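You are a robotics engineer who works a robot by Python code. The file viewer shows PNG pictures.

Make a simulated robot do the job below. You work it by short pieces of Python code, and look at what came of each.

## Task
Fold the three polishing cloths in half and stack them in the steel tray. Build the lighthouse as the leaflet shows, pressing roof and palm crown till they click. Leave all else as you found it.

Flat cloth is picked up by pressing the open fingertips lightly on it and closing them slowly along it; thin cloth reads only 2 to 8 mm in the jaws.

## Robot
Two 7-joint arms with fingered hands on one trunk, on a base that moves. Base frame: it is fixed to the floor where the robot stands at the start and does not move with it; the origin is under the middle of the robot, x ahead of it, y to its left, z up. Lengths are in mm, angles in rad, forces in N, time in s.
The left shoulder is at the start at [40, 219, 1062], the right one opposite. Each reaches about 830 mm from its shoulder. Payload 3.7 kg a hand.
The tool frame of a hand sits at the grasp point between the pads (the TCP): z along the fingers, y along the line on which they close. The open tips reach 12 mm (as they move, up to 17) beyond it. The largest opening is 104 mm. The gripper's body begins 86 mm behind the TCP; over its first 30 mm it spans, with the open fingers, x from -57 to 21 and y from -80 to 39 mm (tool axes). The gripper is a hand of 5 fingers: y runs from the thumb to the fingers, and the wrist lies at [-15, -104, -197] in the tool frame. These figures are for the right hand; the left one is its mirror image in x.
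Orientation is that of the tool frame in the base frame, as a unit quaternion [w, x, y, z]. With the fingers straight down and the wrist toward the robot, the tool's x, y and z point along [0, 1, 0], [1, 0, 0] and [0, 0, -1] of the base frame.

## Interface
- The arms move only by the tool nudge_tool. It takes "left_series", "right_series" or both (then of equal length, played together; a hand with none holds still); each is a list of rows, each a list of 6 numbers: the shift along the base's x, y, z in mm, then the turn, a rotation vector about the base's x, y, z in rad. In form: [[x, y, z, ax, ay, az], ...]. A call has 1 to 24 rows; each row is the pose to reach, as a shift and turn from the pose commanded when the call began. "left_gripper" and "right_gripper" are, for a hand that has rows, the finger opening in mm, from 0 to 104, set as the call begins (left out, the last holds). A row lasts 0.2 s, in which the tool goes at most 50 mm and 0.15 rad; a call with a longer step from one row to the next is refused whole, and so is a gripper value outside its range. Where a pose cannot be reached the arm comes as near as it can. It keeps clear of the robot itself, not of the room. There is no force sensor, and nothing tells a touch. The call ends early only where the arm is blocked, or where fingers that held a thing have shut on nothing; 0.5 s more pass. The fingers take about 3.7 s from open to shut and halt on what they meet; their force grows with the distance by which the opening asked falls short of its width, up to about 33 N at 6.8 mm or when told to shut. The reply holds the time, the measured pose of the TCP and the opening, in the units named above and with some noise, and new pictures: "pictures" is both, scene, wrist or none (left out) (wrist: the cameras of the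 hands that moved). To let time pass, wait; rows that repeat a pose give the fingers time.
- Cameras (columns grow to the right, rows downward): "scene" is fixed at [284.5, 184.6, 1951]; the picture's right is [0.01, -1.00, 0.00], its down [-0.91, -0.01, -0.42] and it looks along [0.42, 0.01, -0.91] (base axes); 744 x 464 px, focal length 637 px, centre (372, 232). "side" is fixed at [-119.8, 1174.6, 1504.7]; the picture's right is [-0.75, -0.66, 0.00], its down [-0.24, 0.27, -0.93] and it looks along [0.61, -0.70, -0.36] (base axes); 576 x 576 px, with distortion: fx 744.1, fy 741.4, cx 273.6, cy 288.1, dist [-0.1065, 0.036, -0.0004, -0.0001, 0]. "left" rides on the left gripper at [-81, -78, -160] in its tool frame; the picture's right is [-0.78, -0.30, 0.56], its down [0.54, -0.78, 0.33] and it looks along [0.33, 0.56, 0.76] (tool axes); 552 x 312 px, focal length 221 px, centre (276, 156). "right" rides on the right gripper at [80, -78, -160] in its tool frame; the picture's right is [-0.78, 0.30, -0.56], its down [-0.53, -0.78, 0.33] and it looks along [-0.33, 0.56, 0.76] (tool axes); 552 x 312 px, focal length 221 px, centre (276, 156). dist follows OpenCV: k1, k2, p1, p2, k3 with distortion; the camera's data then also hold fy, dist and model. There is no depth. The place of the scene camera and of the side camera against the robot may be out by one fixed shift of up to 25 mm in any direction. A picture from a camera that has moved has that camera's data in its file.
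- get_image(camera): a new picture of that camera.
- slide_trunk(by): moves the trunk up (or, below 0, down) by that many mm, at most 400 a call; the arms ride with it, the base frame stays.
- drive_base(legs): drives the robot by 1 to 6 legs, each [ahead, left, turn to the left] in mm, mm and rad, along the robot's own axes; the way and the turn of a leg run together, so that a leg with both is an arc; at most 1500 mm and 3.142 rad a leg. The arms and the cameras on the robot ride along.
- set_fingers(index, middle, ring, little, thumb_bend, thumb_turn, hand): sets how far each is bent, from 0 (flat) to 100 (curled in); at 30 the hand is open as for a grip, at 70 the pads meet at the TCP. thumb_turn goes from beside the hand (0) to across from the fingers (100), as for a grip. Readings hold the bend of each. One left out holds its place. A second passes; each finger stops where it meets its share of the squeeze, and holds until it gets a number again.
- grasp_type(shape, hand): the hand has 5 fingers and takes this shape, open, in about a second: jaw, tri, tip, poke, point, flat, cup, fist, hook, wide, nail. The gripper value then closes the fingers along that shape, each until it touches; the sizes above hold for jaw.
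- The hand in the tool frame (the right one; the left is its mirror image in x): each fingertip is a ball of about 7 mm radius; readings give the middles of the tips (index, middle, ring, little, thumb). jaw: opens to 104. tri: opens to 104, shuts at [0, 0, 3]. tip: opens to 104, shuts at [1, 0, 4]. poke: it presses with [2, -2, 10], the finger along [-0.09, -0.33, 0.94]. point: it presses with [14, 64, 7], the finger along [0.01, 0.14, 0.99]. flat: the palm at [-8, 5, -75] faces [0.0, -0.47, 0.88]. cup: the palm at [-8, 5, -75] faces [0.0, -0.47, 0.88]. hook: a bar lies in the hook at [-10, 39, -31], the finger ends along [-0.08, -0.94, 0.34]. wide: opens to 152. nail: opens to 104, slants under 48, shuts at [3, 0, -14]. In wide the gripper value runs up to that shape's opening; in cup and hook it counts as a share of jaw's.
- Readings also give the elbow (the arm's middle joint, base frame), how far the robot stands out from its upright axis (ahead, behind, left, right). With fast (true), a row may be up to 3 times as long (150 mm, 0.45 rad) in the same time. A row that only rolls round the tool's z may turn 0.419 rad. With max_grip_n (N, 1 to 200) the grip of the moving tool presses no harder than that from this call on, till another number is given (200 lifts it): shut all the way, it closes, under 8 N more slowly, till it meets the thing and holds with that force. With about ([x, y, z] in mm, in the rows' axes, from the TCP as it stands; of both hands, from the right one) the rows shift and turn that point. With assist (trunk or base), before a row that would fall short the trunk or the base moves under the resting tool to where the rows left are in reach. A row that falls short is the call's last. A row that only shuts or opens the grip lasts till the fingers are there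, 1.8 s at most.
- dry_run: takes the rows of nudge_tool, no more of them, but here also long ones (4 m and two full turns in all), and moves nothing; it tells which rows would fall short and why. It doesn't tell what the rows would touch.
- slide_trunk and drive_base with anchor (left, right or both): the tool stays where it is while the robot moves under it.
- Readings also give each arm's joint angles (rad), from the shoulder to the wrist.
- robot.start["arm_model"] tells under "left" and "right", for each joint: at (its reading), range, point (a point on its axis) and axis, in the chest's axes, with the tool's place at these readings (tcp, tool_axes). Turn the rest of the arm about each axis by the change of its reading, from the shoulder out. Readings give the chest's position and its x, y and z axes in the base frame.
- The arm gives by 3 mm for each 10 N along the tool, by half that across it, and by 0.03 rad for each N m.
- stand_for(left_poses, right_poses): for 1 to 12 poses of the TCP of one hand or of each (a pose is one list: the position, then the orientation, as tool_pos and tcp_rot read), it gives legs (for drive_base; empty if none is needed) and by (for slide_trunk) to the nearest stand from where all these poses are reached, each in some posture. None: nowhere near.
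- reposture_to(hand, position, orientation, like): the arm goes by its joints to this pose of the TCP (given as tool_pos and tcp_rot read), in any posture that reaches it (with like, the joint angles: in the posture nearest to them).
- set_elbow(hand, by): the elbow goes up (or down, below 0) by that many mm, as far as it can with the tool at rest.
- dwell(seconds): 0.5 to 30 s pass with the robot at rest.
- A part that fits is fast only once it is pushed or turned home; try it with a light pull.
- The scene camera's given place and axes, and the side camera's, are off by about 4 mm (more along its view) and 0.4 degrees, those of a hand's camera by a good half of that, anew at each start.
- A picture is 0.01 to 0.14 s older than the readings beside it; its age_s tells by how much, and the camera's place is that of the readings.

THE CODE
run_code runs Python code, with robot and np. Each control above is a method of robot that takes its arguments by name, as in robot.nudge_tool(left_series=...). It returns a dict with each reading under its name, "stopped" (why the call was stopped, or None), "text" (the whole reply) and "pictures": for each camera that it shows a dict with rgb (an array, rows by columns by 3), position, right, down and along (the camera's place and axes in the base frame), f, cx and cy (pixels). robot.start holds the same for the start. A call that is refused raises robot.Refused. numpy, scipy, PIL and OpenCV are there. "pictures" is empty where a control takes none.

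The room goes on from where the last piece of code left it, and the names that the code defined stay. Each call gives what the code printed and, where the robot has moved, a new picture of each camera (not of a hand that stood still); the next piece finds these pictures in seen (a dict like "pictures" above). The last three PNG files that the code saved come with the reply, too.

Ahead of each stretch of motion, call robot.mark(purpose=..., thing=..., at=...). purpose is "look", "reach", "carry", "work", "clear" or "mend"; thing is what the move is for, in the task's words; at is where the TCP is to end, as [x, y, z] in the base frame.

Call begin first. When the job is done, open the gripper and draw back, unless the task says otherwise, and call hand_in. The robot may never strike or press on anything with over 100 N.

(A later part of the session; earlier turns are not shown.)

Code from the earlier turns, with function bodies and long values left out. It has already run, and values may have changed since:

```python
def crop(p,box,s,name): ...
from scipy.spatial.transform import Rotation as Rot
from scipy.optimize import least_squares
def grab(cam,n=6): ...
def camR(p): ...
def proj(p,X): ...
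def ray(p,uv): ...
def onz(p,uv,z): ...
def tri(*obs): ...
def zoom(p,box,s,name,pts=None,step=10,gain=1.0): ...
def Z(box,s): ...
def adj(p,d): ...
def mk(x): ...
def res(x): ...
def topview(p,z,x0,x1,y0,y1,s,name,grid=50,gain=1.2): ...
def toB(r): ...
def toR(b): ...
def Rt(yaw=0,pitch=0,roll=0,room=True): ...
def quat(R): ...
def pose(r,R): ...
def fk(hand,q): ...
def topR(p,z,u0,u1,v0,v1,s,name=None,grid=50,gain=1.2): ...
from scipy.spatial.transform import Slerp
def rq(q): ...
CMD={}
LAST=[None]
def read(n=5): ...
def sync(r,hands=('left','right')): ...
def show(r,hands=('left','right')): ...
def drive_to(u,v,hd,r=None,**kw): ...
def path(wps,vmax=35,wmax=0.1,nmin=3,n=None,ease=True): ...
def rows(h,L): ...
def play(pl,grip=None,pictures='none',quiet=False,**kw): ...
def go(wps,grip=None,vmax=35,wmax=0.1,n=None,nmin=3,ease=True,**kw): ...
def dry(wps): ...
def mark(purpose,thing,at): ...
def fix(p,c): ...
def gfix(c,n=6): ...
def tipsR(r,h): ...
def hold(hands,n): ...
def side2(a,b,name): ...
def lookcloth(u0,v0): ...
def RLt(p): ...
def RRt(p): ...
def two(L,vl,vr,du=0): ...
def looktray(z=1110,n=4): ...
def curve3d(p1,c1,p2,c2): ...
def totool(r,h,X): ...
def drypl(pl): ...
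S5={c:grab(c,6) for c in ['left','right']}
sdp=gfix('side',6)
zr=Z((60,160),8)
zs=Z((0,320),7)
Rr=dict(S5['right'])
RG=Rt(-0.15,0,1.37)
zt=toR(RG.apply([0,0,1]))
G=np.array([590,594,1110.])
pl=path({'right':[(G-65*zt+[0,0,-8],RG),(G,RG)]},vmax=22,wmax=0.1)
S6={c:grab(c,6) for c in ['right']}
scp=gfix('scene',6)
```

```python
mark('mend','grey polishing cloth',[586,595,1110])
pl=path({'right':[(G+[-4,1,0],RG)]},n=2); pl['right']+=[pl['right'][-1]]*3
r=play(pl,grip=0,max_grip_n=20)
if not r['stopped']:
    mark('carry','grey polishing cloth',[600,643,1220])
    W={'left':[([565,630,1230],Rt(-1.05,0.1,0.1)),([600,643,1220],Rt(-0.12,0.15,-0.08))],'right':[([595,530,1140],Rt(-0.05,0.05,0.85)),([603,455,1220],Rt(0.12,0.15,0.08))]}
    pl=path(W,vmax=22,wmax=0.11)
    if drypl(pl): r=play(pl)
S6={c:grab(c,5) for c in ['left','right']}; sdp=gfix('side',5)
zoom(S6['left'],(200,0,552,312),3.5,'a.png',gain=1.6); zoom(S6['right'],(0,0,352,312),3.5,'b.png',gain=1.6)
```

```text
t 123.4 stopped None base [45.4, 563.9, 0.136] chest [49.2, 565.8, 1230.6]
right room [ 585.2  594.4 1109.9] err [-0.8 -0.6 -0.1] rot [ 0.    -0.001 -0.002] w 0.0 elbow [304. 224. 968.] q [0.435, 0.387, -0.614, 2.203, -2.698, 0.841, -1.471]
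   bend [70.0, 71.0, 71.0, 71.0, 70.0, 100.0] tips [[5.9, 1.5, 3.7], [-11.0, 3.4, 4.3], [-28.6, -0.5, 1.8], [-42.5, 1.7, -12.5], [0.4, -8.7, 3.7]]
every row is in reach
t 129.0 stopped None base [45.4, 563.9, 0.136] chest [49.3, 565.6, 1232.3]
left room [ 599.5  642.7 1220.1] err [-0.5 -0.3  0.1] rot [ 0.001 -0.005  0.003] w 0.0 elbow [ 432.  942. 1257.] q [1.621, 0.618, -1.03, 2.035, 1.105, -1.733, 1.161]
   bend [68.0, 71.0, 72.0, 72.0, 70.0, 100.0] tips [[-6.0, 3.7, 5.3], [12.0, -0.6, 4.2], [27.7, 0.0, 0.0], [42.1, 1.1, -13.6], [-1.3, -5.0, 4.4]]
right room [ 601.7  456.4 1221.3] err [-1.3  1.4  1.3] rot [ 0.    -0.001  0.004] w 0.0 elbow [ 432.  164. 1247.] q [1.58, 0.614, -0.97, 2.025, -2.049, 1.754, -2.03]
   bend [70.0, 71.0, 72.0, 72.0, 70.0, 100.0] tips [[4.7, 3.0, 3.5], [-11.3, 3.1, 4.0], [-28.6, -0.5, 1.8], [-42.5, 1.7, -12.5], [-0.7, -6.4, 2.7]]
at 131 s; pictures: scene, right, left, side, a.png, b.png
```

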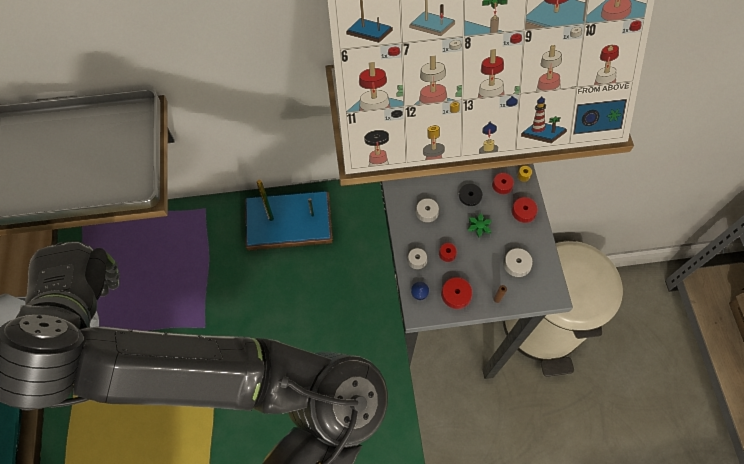

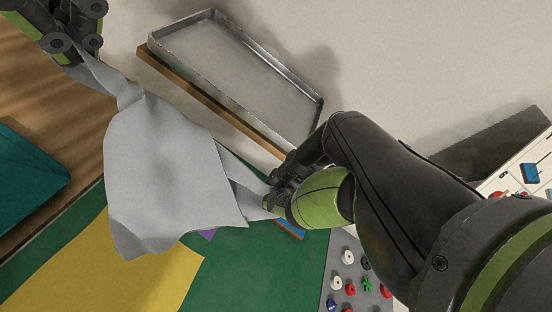

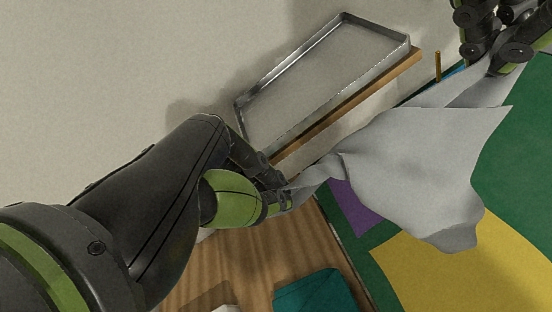

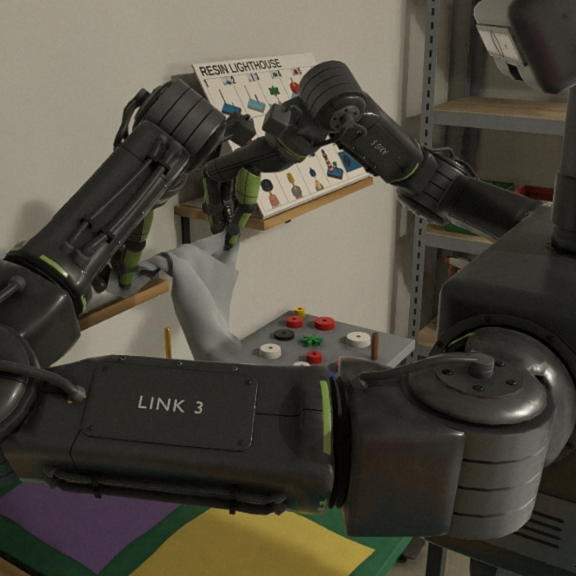

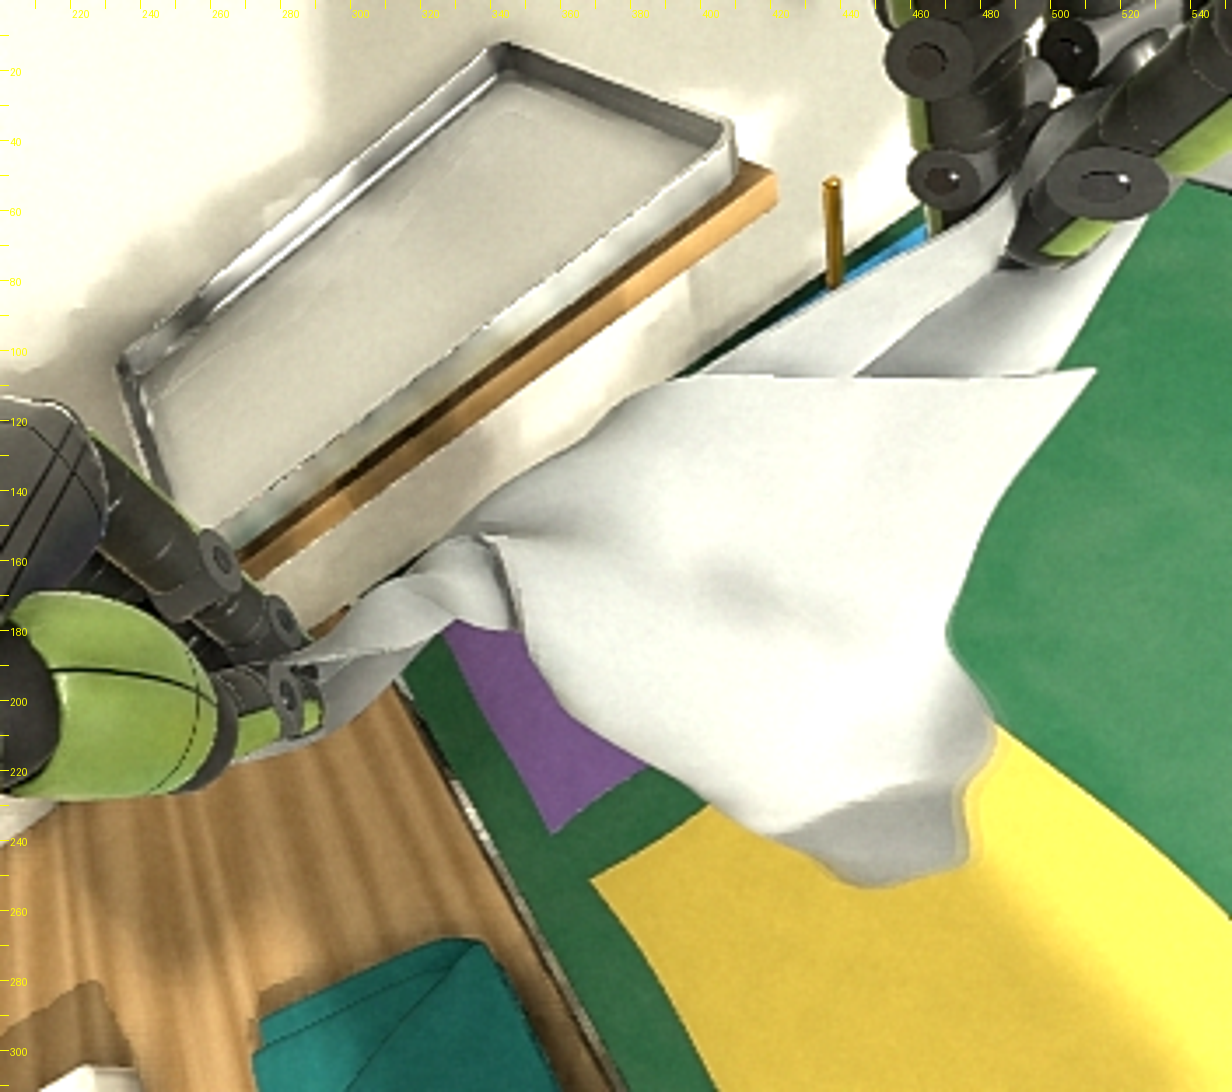

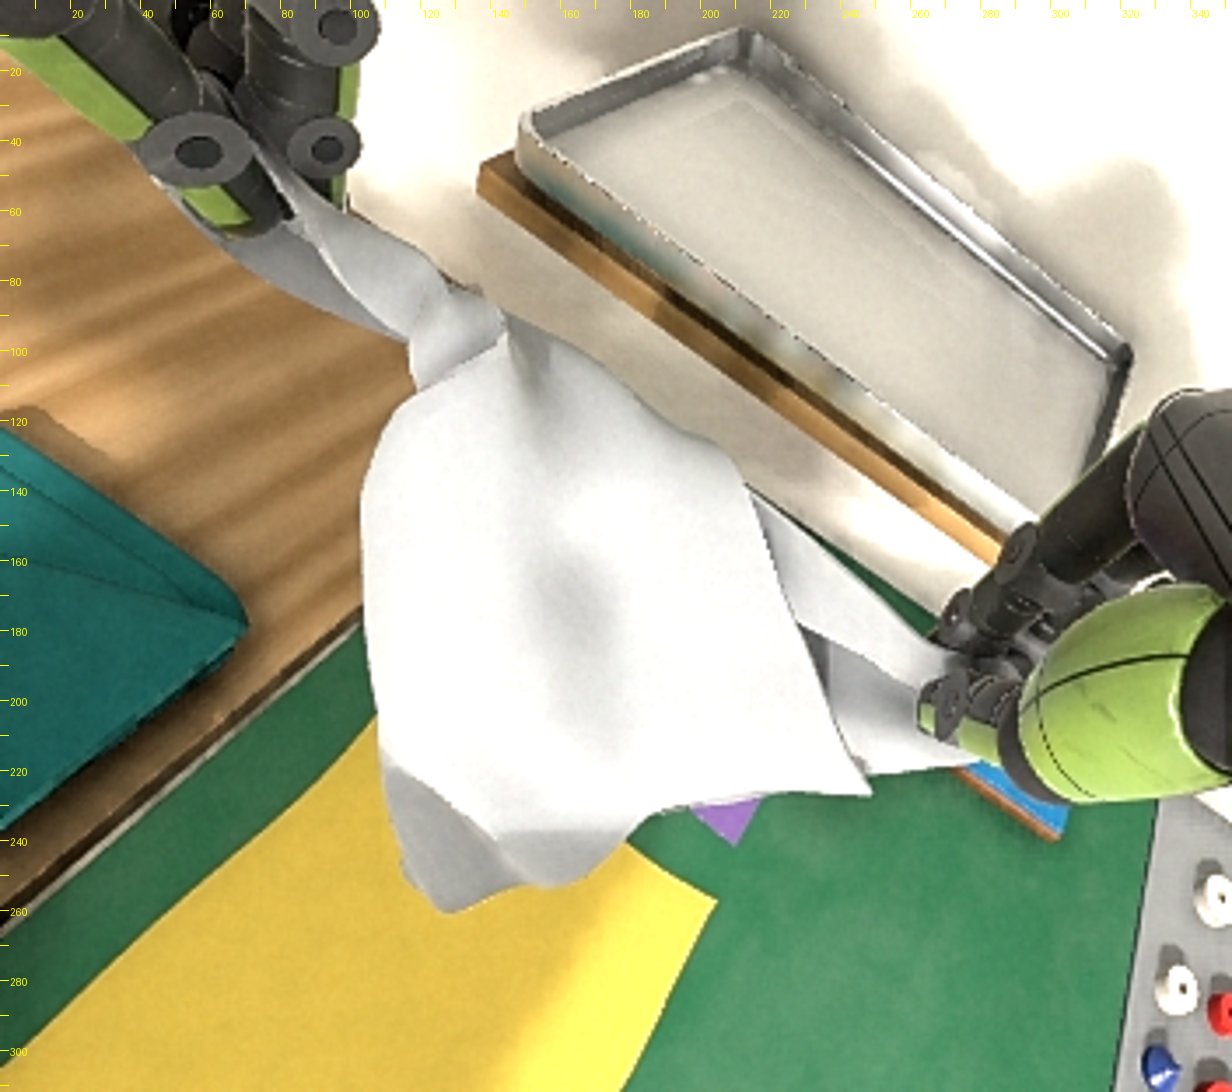

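```python
def chest(r): return np.array(r['chest position'],float),np.array(r['chest axes'],float).T
def fkB(h,q,r):
    c,Rc=chest(r); p,R,pts=fk(h,q); return c+Rc@p, Rot.from_matrix(Rc@R), c+pts@Rc.T
r=LAST[0]; q0=np.array(r['left_joint angles']); p,R,pts=fkB('left',q0,r); print(toR(p),toR(np.array(r['left_tool_pos'])),(R*rq(r['left_tcp_rot']).inv()).magnitude())
Pt=toB([590,655,1205])
def solve4(qw,P,qs):
    s=least_squares(lambda x:np.r_[fkB('left',np.r_[x,qw],r)[0]-P,(x-qs)*5],qs); return np.r_[s.x,qw]
qs=q0[:4]; WP=[]
for k in (0.33,0.66,1.0):
    qw=q0[4:]+k*(np.array([1.1,-0.2,1.16])-q0[4:]); q=solve4(qw,Pt,qs); qs=q[:4]; p,R,pts=fkB('left',q,r)
    print(q.round(2),toR(p).round(),'elbow',toR(pts[3]).round(),'wrist',toR(pts[5]).round(),'z',toR(R.apply([0,0,1])).round(2),'y',toR(R.apply([0,1,0])).round(2)); WP.append((toR(p),R))
qa=q; qb=q.copy(); qb[4]-=np.pi; qb[6]-=np.pi; qb[5]*=-1
for t in np.linspace(0,1,9):
    p,R,pts=fkB('left',qa+t*(qb-qa),r); print(toR(p).round(),np.linalg.norm(toR(p)-[620,510,1205]).round())
```

```text
[ 596.959  642.122 1220.874] [ 599.516  642.74  1220.1  ] 0.0013021947898120582
[ 1.55  0.94 -1.11  2.22  1.1  -1.23  1.16] [ 590.  655. 1205.] elbow [ 367. 1017. 1238.] wrist [ 450.  757. 1346.] z [ 0.24 -0.34 -0.91] y [ 0.92 -0.2   0.32]
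[ 1.47  1.14 -1.19  2.24  1.1  -0.72  1.16] [ 590.  655. 1205.] elbow [ 314. 1052. 1225.] wrist [ 456.  807. 1301.] z [ 0.25 -0.6  -0.76] y [ 0.87 -0.21  0.45]
[ 1.36  1.24 -1.3   2.19  1.1  -0.2   1.16] [ 590.  655. 1205.] elbow [ 284. 1066. 1213.] wrist [ 472.  842. 1241.] z [ 0.2  -0.83 -0.52] y [ 0.82 -0.15  0.56]
[ 590.  655. 1205.] 148.0
[ 612.  671. 1203.] 161.0
[ 632.  687. 1220.] 178.0
[ 639.  693. 1250.] 190.0
[ 628.  686. 1279.] 191.0
[ 605.  668. 1290.] 180.0
[ 582.  650. 1275.] 161.0
[ 575.  643. 1241.] 145.0
[ 590.  655. 1205.] 148.0
at 131 s; pictures: none, as the robot has not moved
```

```python
mark('mend','grey polishing cloth',[590,655,1205])
RR=Rt(0.12,0.15,0.2)
W={'left':WP,'right':[([610,490,1225],Rt(0.12,0.15,0.12)),([617,512,1228],Rt(0.12,0.15,0.17)),([622,525,1230],RR)]}
pl=path(W,vmax=25,wmax=0.115)
if drypl(pl): r=play(pl)
```

```text
every row is in reach
t 133.9 stopped None base [45.4, 563.9, 0.136] chest [49.3, 566.7, 1232.0]
left room [ 589.6  654.4 1204.5] err [-0.4 -0.6 -0.5] rot [0.001 0.003 0.   ] w 0.0 elbow [ 289. 1052. 1149.] q [0.876, 1.122, -0.716, 2.203, 1.255, -0.424, 0.897]
   bend [69.0, 71.0, 72.0, 72.0, 70.0, 100.0] tips [[-6.0, 3.7, 5.3], [11.7, 0.7, 3.7], [27.7, 0.0, 0.0], [42.1, 1.1, -13.6], [-0.3, -4.3, 3.7]]
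right room [ 621.9  525.2 1229.8] err [-0.1  0.2 -0.2] rot [-0.    -0.003 -0.002] w 0.0 elbow [ 456.  211. 1250.] q [1.592, 0.447, -1.002, 1.887, -2.107, 1.693, -1.932]
   bend [70.0, 71.0, 72.0, 72.0, 70.0, 100.0] tips [[4.7, 3.0, 3.5], [-11.3, 3.1, 4.0], [-28.6, -0.5, 1.8], [-42.5, 1.7, -12.5], [-0.7, -6.4, 2.7]]
at 134 s; pictures: scene, right, left, side
```

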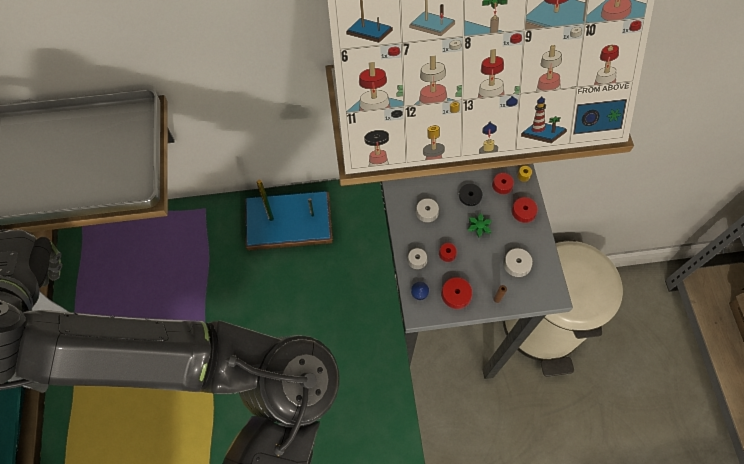

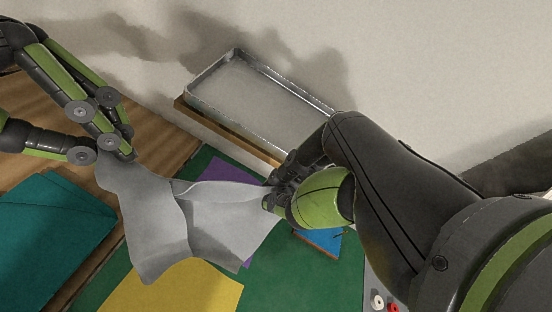

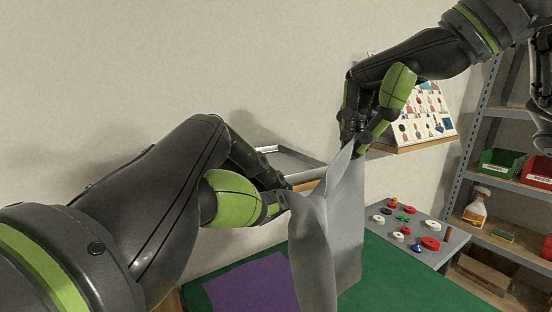

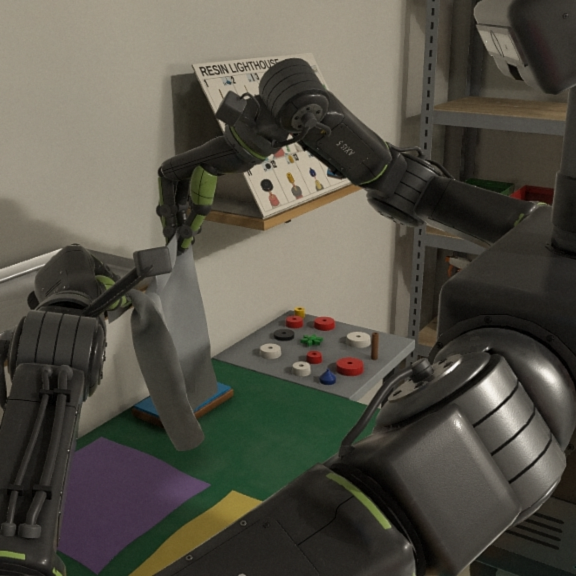

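```python
qc=np.array(r['left_joint angles']); PR=toR(np.array(r['right_tool_pos'])); ds=[]
for t in np.linspace(0,1,11):
    p,R,pts=fkB('left',qc+t*(qb-qc),r); ds.append(np.linalg.norm(toR(p)-PR)); print(toR(p).round(),ds[-1].round())
zoom(seen['right'],(60,110,330,300),5,'a.png',gain=1.6)
if max(ds)<182:
    mark('mend','grey polishing cloth',[590,655,1205])
    r=robot.reposture_to(hand='left',position=[float(x) for x in CMD['left'][0]],orientation=[float(x) for x in quat(CMD['left'][1])],like=[float(x) for x in qb]); show(r)
```

```text
[ 587.  653. 1206.] 135.0
[ 617.  673. 1207.] 150.0
[ 641.  693. 1224.] 169.0
[ 654.  707. 1253.] 186.0
[ 652.  710. 1286.] 195.0
[ 636.  700. 1312.] 194.0
[ 612.  681. 1323.] 182.0
[ 588.  659. 1312.] 161.0
[ 573.  644. 1283.] 138.0
[ 574.  641. 1243.] 126.0
[ 590.  656. 1205.] 137.0
at 134 s; pictures: a.png
```

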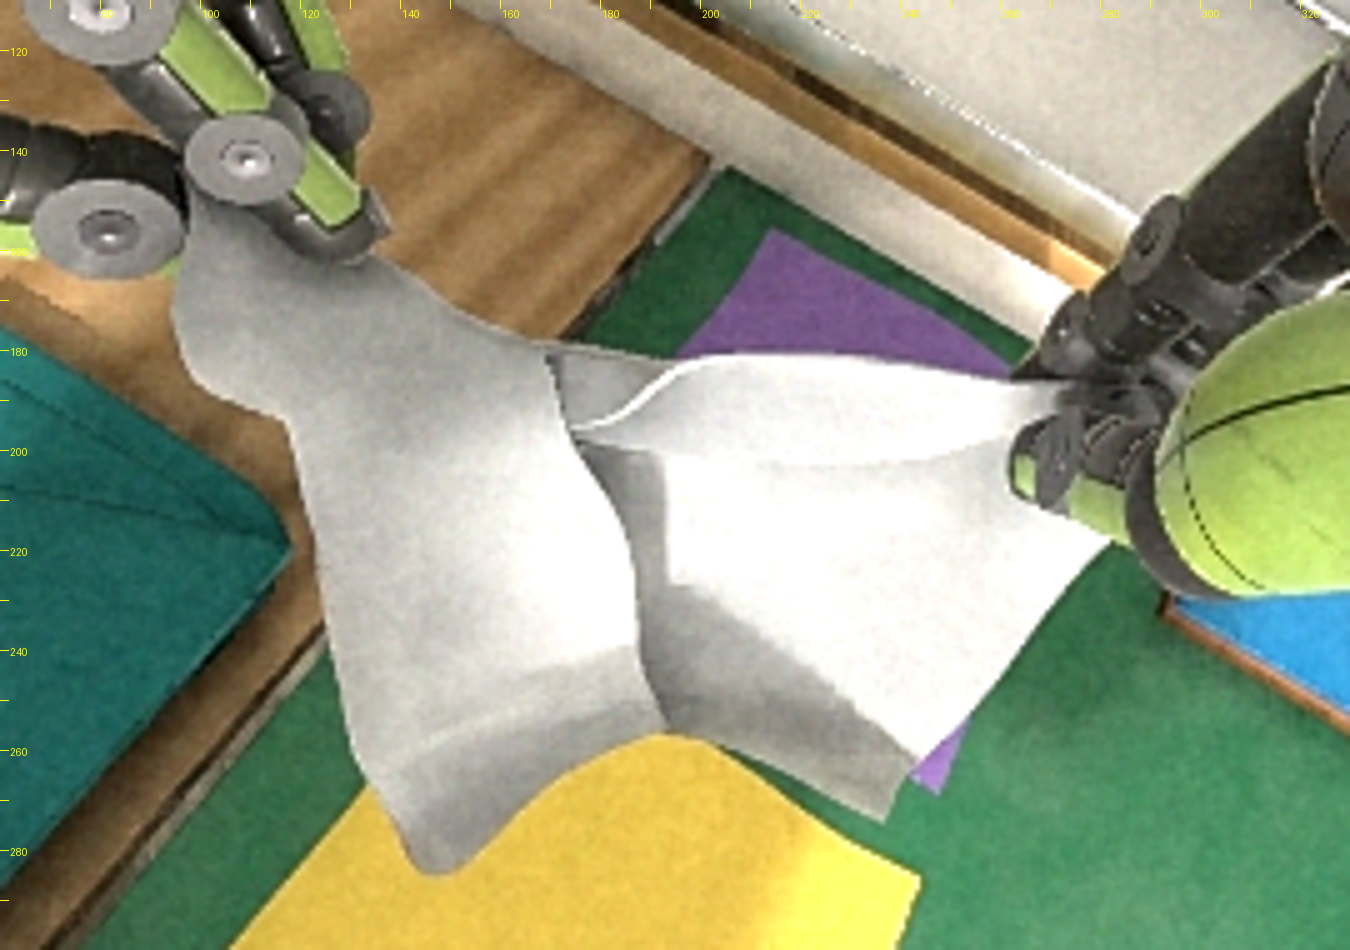

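```python
mark('mend','grey polishing cloth',[590,655,1205])
r=go({'right':[([626,540,1258],RR)]},n=3,quiet=True)
r=robot.reposture_to(hand='left',position=[float(x) for x in CMD['left'][0]],orientation=[float(x) for x in quat(CMD['left'][1])],like=[float(x) for x in qb]); show(r)
```

```text
Traceback (most recent call last):
  File "code61", line 4, in <module>
    r=robot.reposture_to(hand='left',position=[float(x) for x in CMD['left'][0]],orientation=[float(x) for x in quat(CMD['left'][1])],like=[float(x) for x in qb]); show(r)
Refused: it found no way there; nothing moved
at 137 s; pictures: scene, right, side
```

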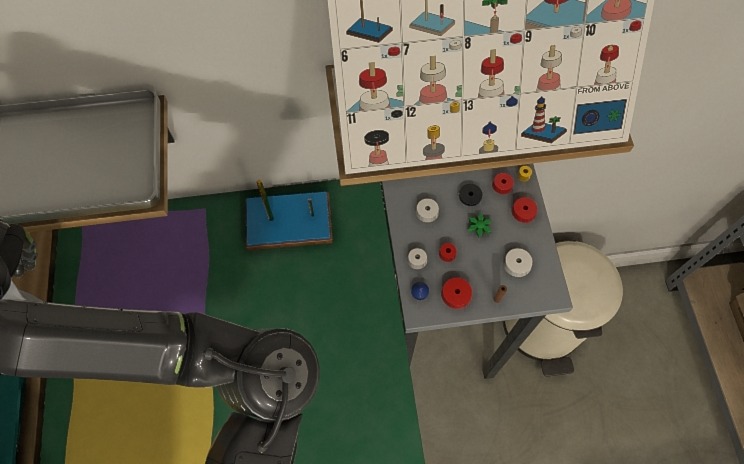

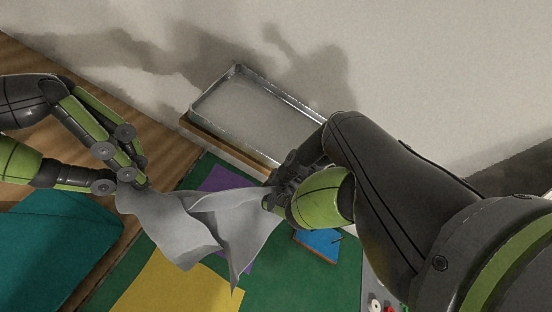

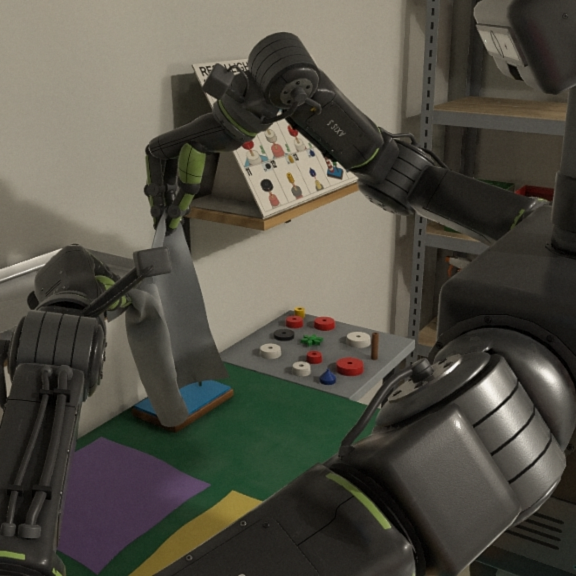

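```python
r=LAST[0]; qc=np.array(r['left_joint angles']); Pt=CMD['left'][0]; qs=qc[:4].copy(); SP=[]
N=48
for i in range(1,N+1):
    t=i/N; qw=np.array([qc[4]-np.pi*t, qc[5]*(max(0,1-t*5))-qc[5]*max(0,t*5-4), qc[6]-np.pi*t])
    q=solve4(qw,Pt,qc[:4]); p,R,pts=fkB('left',q,r); SP.append((Pt,R))
print(max((SP[i+1][1]*SP[i][1].inv()).magnitude() for i in range(N-1)),(SP[0][1]*CMD['left'][1].inv()).magnitude(),(SP[-1][1]*CMD['left'][1].inv()).magnitude())
d=robot.dry_run(left_series=rows('left',SP[1::2])); print(d['text'])
```

```text
0.15590792203349974 0.12501280853616886 0.005287363745422856
every row is in reach
left fingertips at the last pose, as now bent (base frame): [[496.0, 722.0, 1208.0], [501.0, 734.0, 1196.0], [506.0, 747.0, 1187.0], [509.0, 766.0, 1185.0], [491.0, 727.0, 1200.0]]
at 139 s; pictures: scene, side
```

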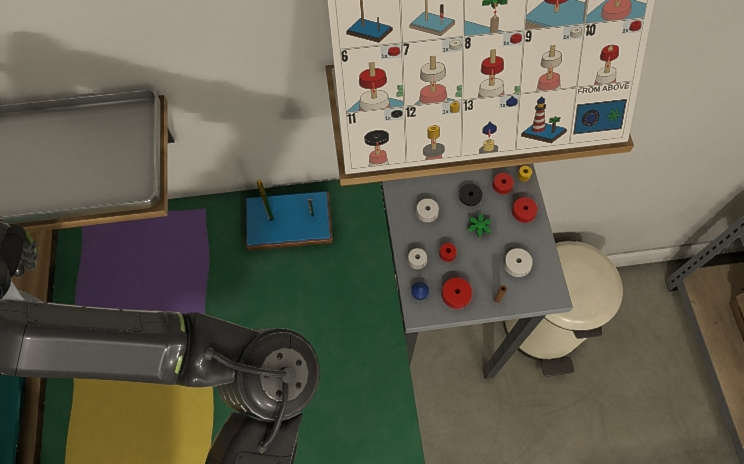

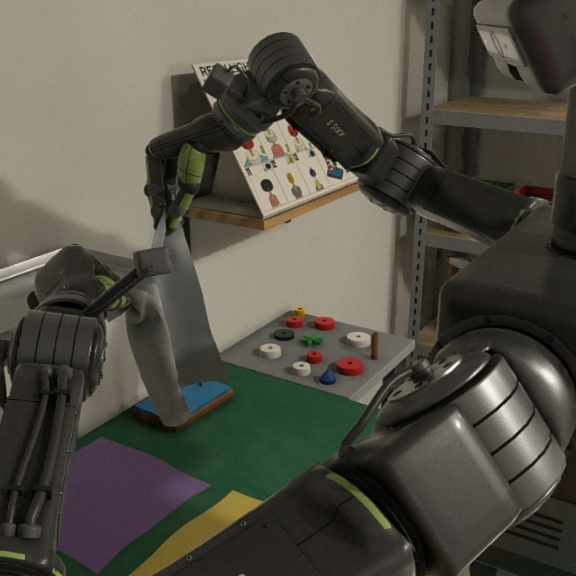

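```python
Rs=[CMD['left'][1]]+[x[1] for x in SP]; s=np.r_[0,np.cumsum([(Rs[i+1]*Rs[i].inv()).magnitude() for i in range(len(Rs)-1)])]
n=int(np.ceil(s[-1]/0.142)); rr=Slerp(s,Rot.concatenate(Rs))(np.linspace(0,s[-1],n+1)[1:]); SP2=[(Pt,rr[i]) for i in range(n)]; print(n)
mark('mend','grey polishing cloth',[590,655,1205])
k=int(np.ceil(n/3))
for i in range(0,n,k):
    r=play({'left':SP2[i:i+k]})
    if r['stopped']: break
S6={c:grab(c,4) for c in ['right']}; zoom(S6['right'],(60,110,330,312),5,'a.png',gain=1.6)
```

```text
45
t 142.9 stopped None base [45.4, 563.9, 0.136] chest [48.9, 566.8, 1230.7]
left room [ 589.2  654.3 1204.9] err [-0.8 -0.7 -0.1] rot [0.002 0.001 0.001] w 0.0 elbow [ 272. 1057. 1140.] q [0.768, 1.159, -0.829, 2.307, 0.131, -0.012, -0.18]
   bend [70.0, 71.0, 72.0, 72.0, 70.0, 100.0] tips [[-5.7, 3.0, 4.9], [11.0, 1.7, 3.7], [27.7, 0.0, 0.0], [42.1, 1.1, -13.6], [2.2, -4.5, 4.0]]
t 146.8 stopped None base [45.4, 563.9, 0.136] chest [49.0, 566.8, 1230.7]
left room [ 588.7  654.5 1204. ] err [-1.3 -0.5 -1. ] rot [-0.003  0.    -0.004] w 0.0 elbow [ 271. 1053. 1127.] q [0.717, 1.133, -0.901, 2.213, -0.984, -0.009, -1.267]
   bend [70.0, 70.0, 72.0, 72.0, 70.0, 100.0] tips [[-6.1, 1.9, 4.3], [12.0, 3.7, 4.9], [27.7, 0.0, 0.0], [42.1, 1.1, -13.6], [3.5, -4.9, 2.8]]
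t 150.5 stopped None base [45.4, 563.9, 0.136] chest [49.0, 566.7, 1230.9]
left room [ 589.6  654.7 1204.8] err [-0.4 -0.3 -0.2] rot [ 0.001 -0.003  0.001] w 0.0 elbow [ 288. 1059. 1169.] q [1.005, 1.175, -0.873, 2.206, -1.932, 0.356, -2.157]
   bend [70.0, 70.0, 72.0, 72.0, 70.0, 100.0] tips [[-6.1, 0.4, 4.1], [12.6, 4.9, 5.1], [27.7, 0.0, 0.0], [42.1, 1.1, -13.6], [3.5, -4.9, 2.8]]
at 153 s; pictures: scene, side, a.png
```

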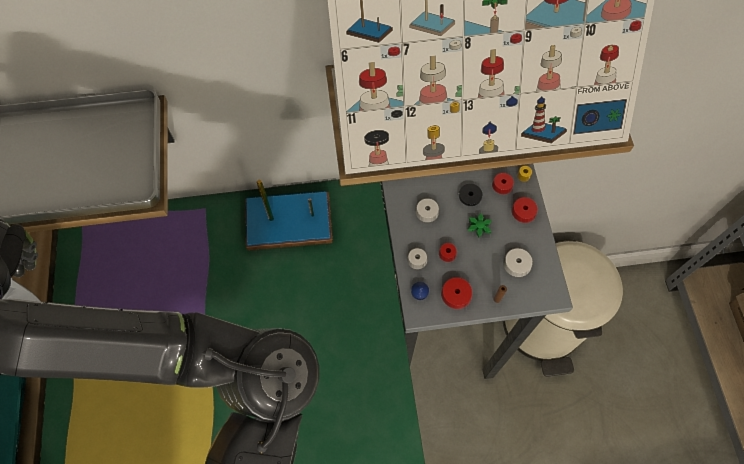

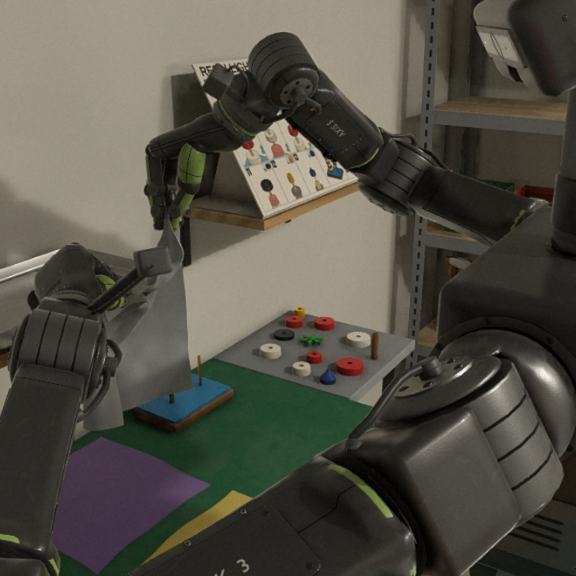

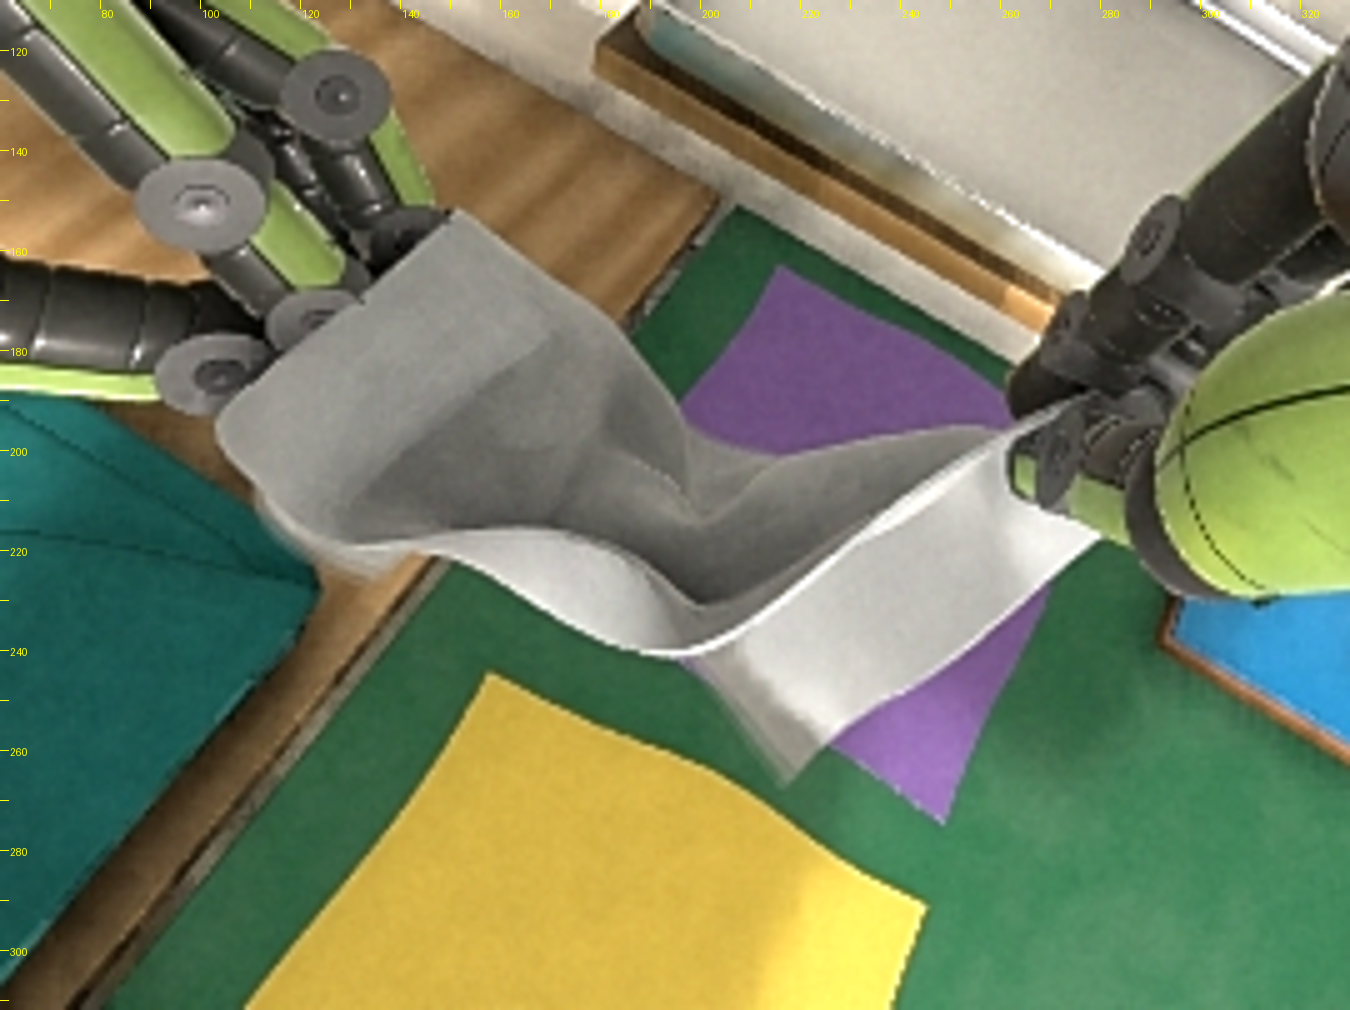

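```python
mark('mend','grey polishing cloth',[610,645,1235])
W={'left':[([600,652,1222],WP[1][1]),([610,645,1240],Rt(-0.12,0.2,-0.06))],'right':[([620,495,1248],Rt(0.12,0.18,0.14)),([614,450,1240],Rt(0.12,0.2,0.06))]}
pl=path(W,vmax=22,wmax=0.115)
if drypl(pl): r=play(pl)
S6={c:grab(c,5) for c in ['left','right']}; sdp=gfix('side',5)
zoom(S6['left'],(200,0,552,312),3.5,'a.png',gain=1.4); zoom(S6['right'],(0,0,352,312),3.5,'b.png',gain=1.4)
```

```text
every row is in reach
t 155.8 stopped None base [45.4, 563.9, 0.136] chest [49.7, 565.5, 1231.8]
left room [ 608.8  641.9 1240.1] err [-1.2 -3.1  0.1] rot [ 0.005 -0.006 -0.001] w 0.0 elbow [ 427.  944. 1283.] q [1.728, 0.628, -1.112, 2.004, -2.021, 1.679, -1.983]
   bend [70.0, 70.0, 72.0, 72.0, 70.0, 100.0] tips [[-6.1, 2.8, 4.0], [12.6, 4.9, 5.1], [27.7, 0.0, 0.0], [42.1, 1.1, -13.6], [3.5, -4.9, 2.8]]
right room [ 612.9  450.6 1240. ] err [-1.1  0.6  0. ] rot [ 0.005 -0.002  0.004] w 0.0 elbow [ 431.  163. 1255.] q [1.611, 0.618, -0.967, 1.998, -2.073, 1.744, -2.066]
   bend [70.0, 71.0, 72.0, 72.0, 70.0, 100.0] tips [[4.7, 3.0, 3.5], [-11.3, 3.1, 4.0], [-28.6, -0.5, 1.8], [-42.5, 1.7, -12.5], [-0.7, -6.4, 2.7]]
at 160 s; pictures: scene, right, left, side, a.png, b.png
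```

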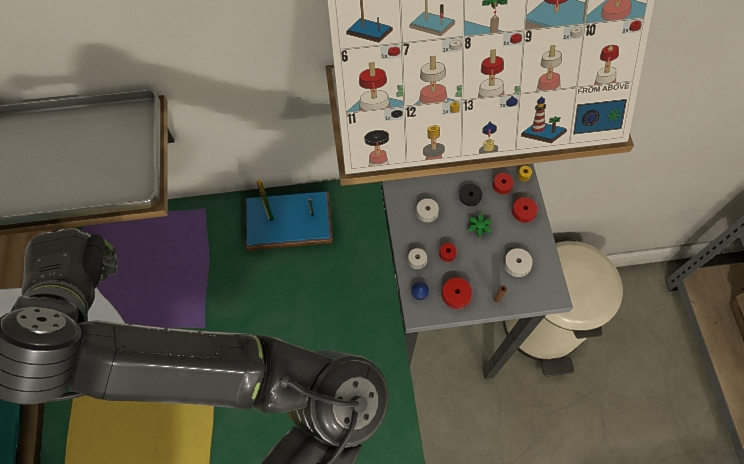

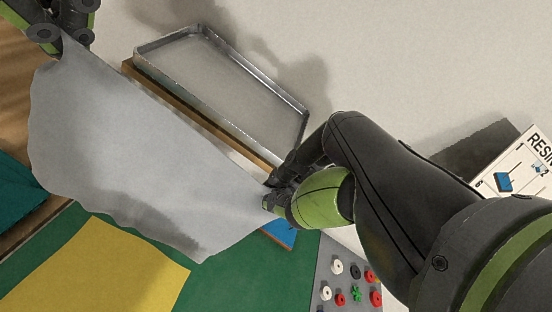

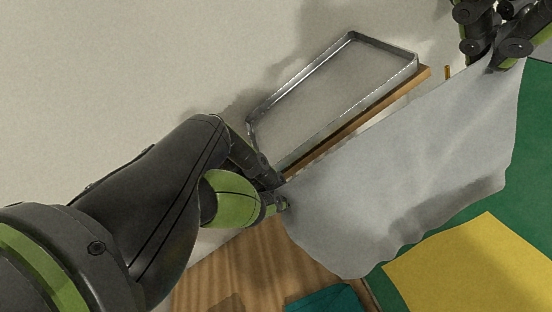

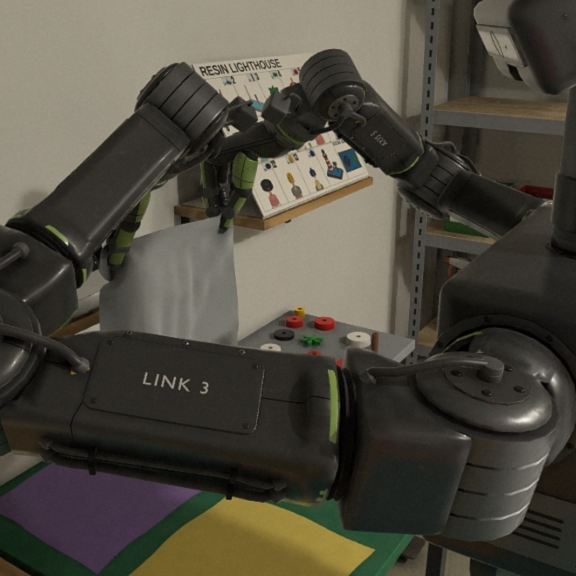

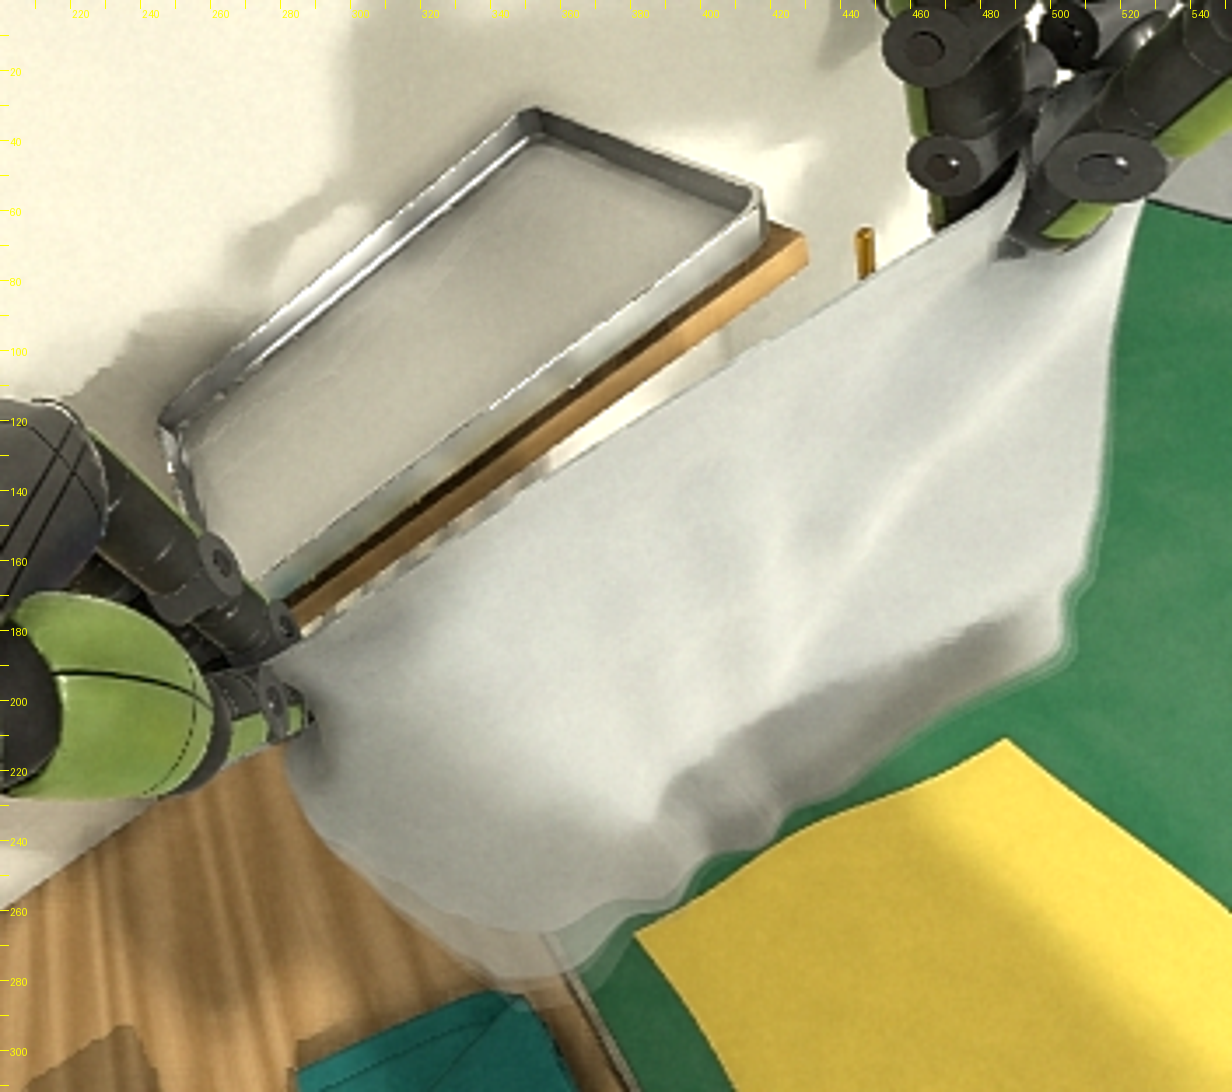

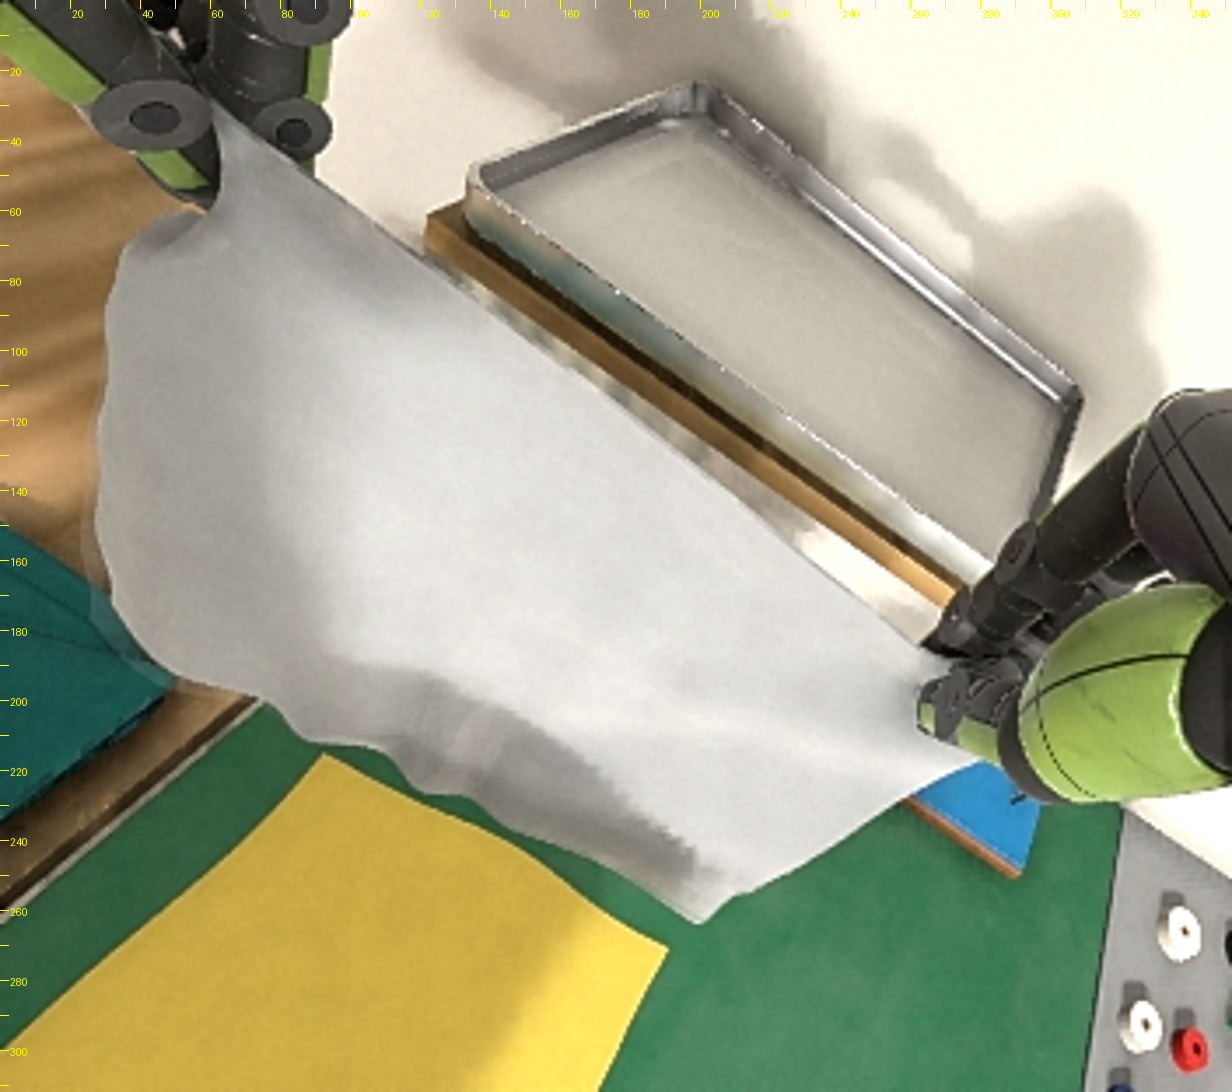

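```python
mark('mend','grey polishing cloth',[610,639,1240])
r=go({'left':[([610,638,1240],Rt(-0.12,0.2,-0.08))],'right':[([614,454,1240],Rt(0.12,0.2,0.08))]},n=3)
S6={c:grab(c,5) for c in ['left','right']}; sdp=gfix('side',5)
zoom(S6['left'],(200,0,552,312),3.5,'a.png',gain=1.4); zoom(S6['right'],(0,0,352,312),3.5,'b.png',gain=1.4); zoom(sdp,(60,180,280,480),4,'c.png',gain=1.5)
```

```text
t 160.7 stopped None base [45.4, 563.9, 0.136] chest [49.7, 565.5, 1231.8]
left room [ 609.7  636.2 1239.2] err [-0.3 -1.8 -0.8] rot [-0.    -0.002  0.002] w 0.0 elbow [ 429.  941. 1281.] q [1.721, 0.62, -1.108, 1.997, -2.023, 1.669, -1.963]
   bend [70.0, 70.0, 72.0, 72.0, 70.0, 100.0] tips [[-6.1, 2.8, 4.0], [12.6, 4.9, 5.1], [27.7, 0.0, 0.0], [42.1, 1.1, -13.6], [3.5, -4.9, 2.8]]
right room [ 613.7  453.6 1239.7] err [-0.3 -0.4 -0.3] rot [ 0.004 -0.004  0.001] w 0.0 elbow [ 431.  163. 1253.] q [1.604, 0.616, -0.962, 1.997, -2.073, 1.733, -2.056]
   bend [70.0, 71.0, 72.0, 72.0, 70.0, 100.0] tips [[4.7, 3.0, 3.5], [-11.3, 3.1, 4.0], [-28.6, -0.5, 1.8], [-42.5, 1.7, -12.5], [-0.7, -6.4, 2.7]]
at 163 s; pictures: scene, right, left, side, a.png, b.png, c.png
```

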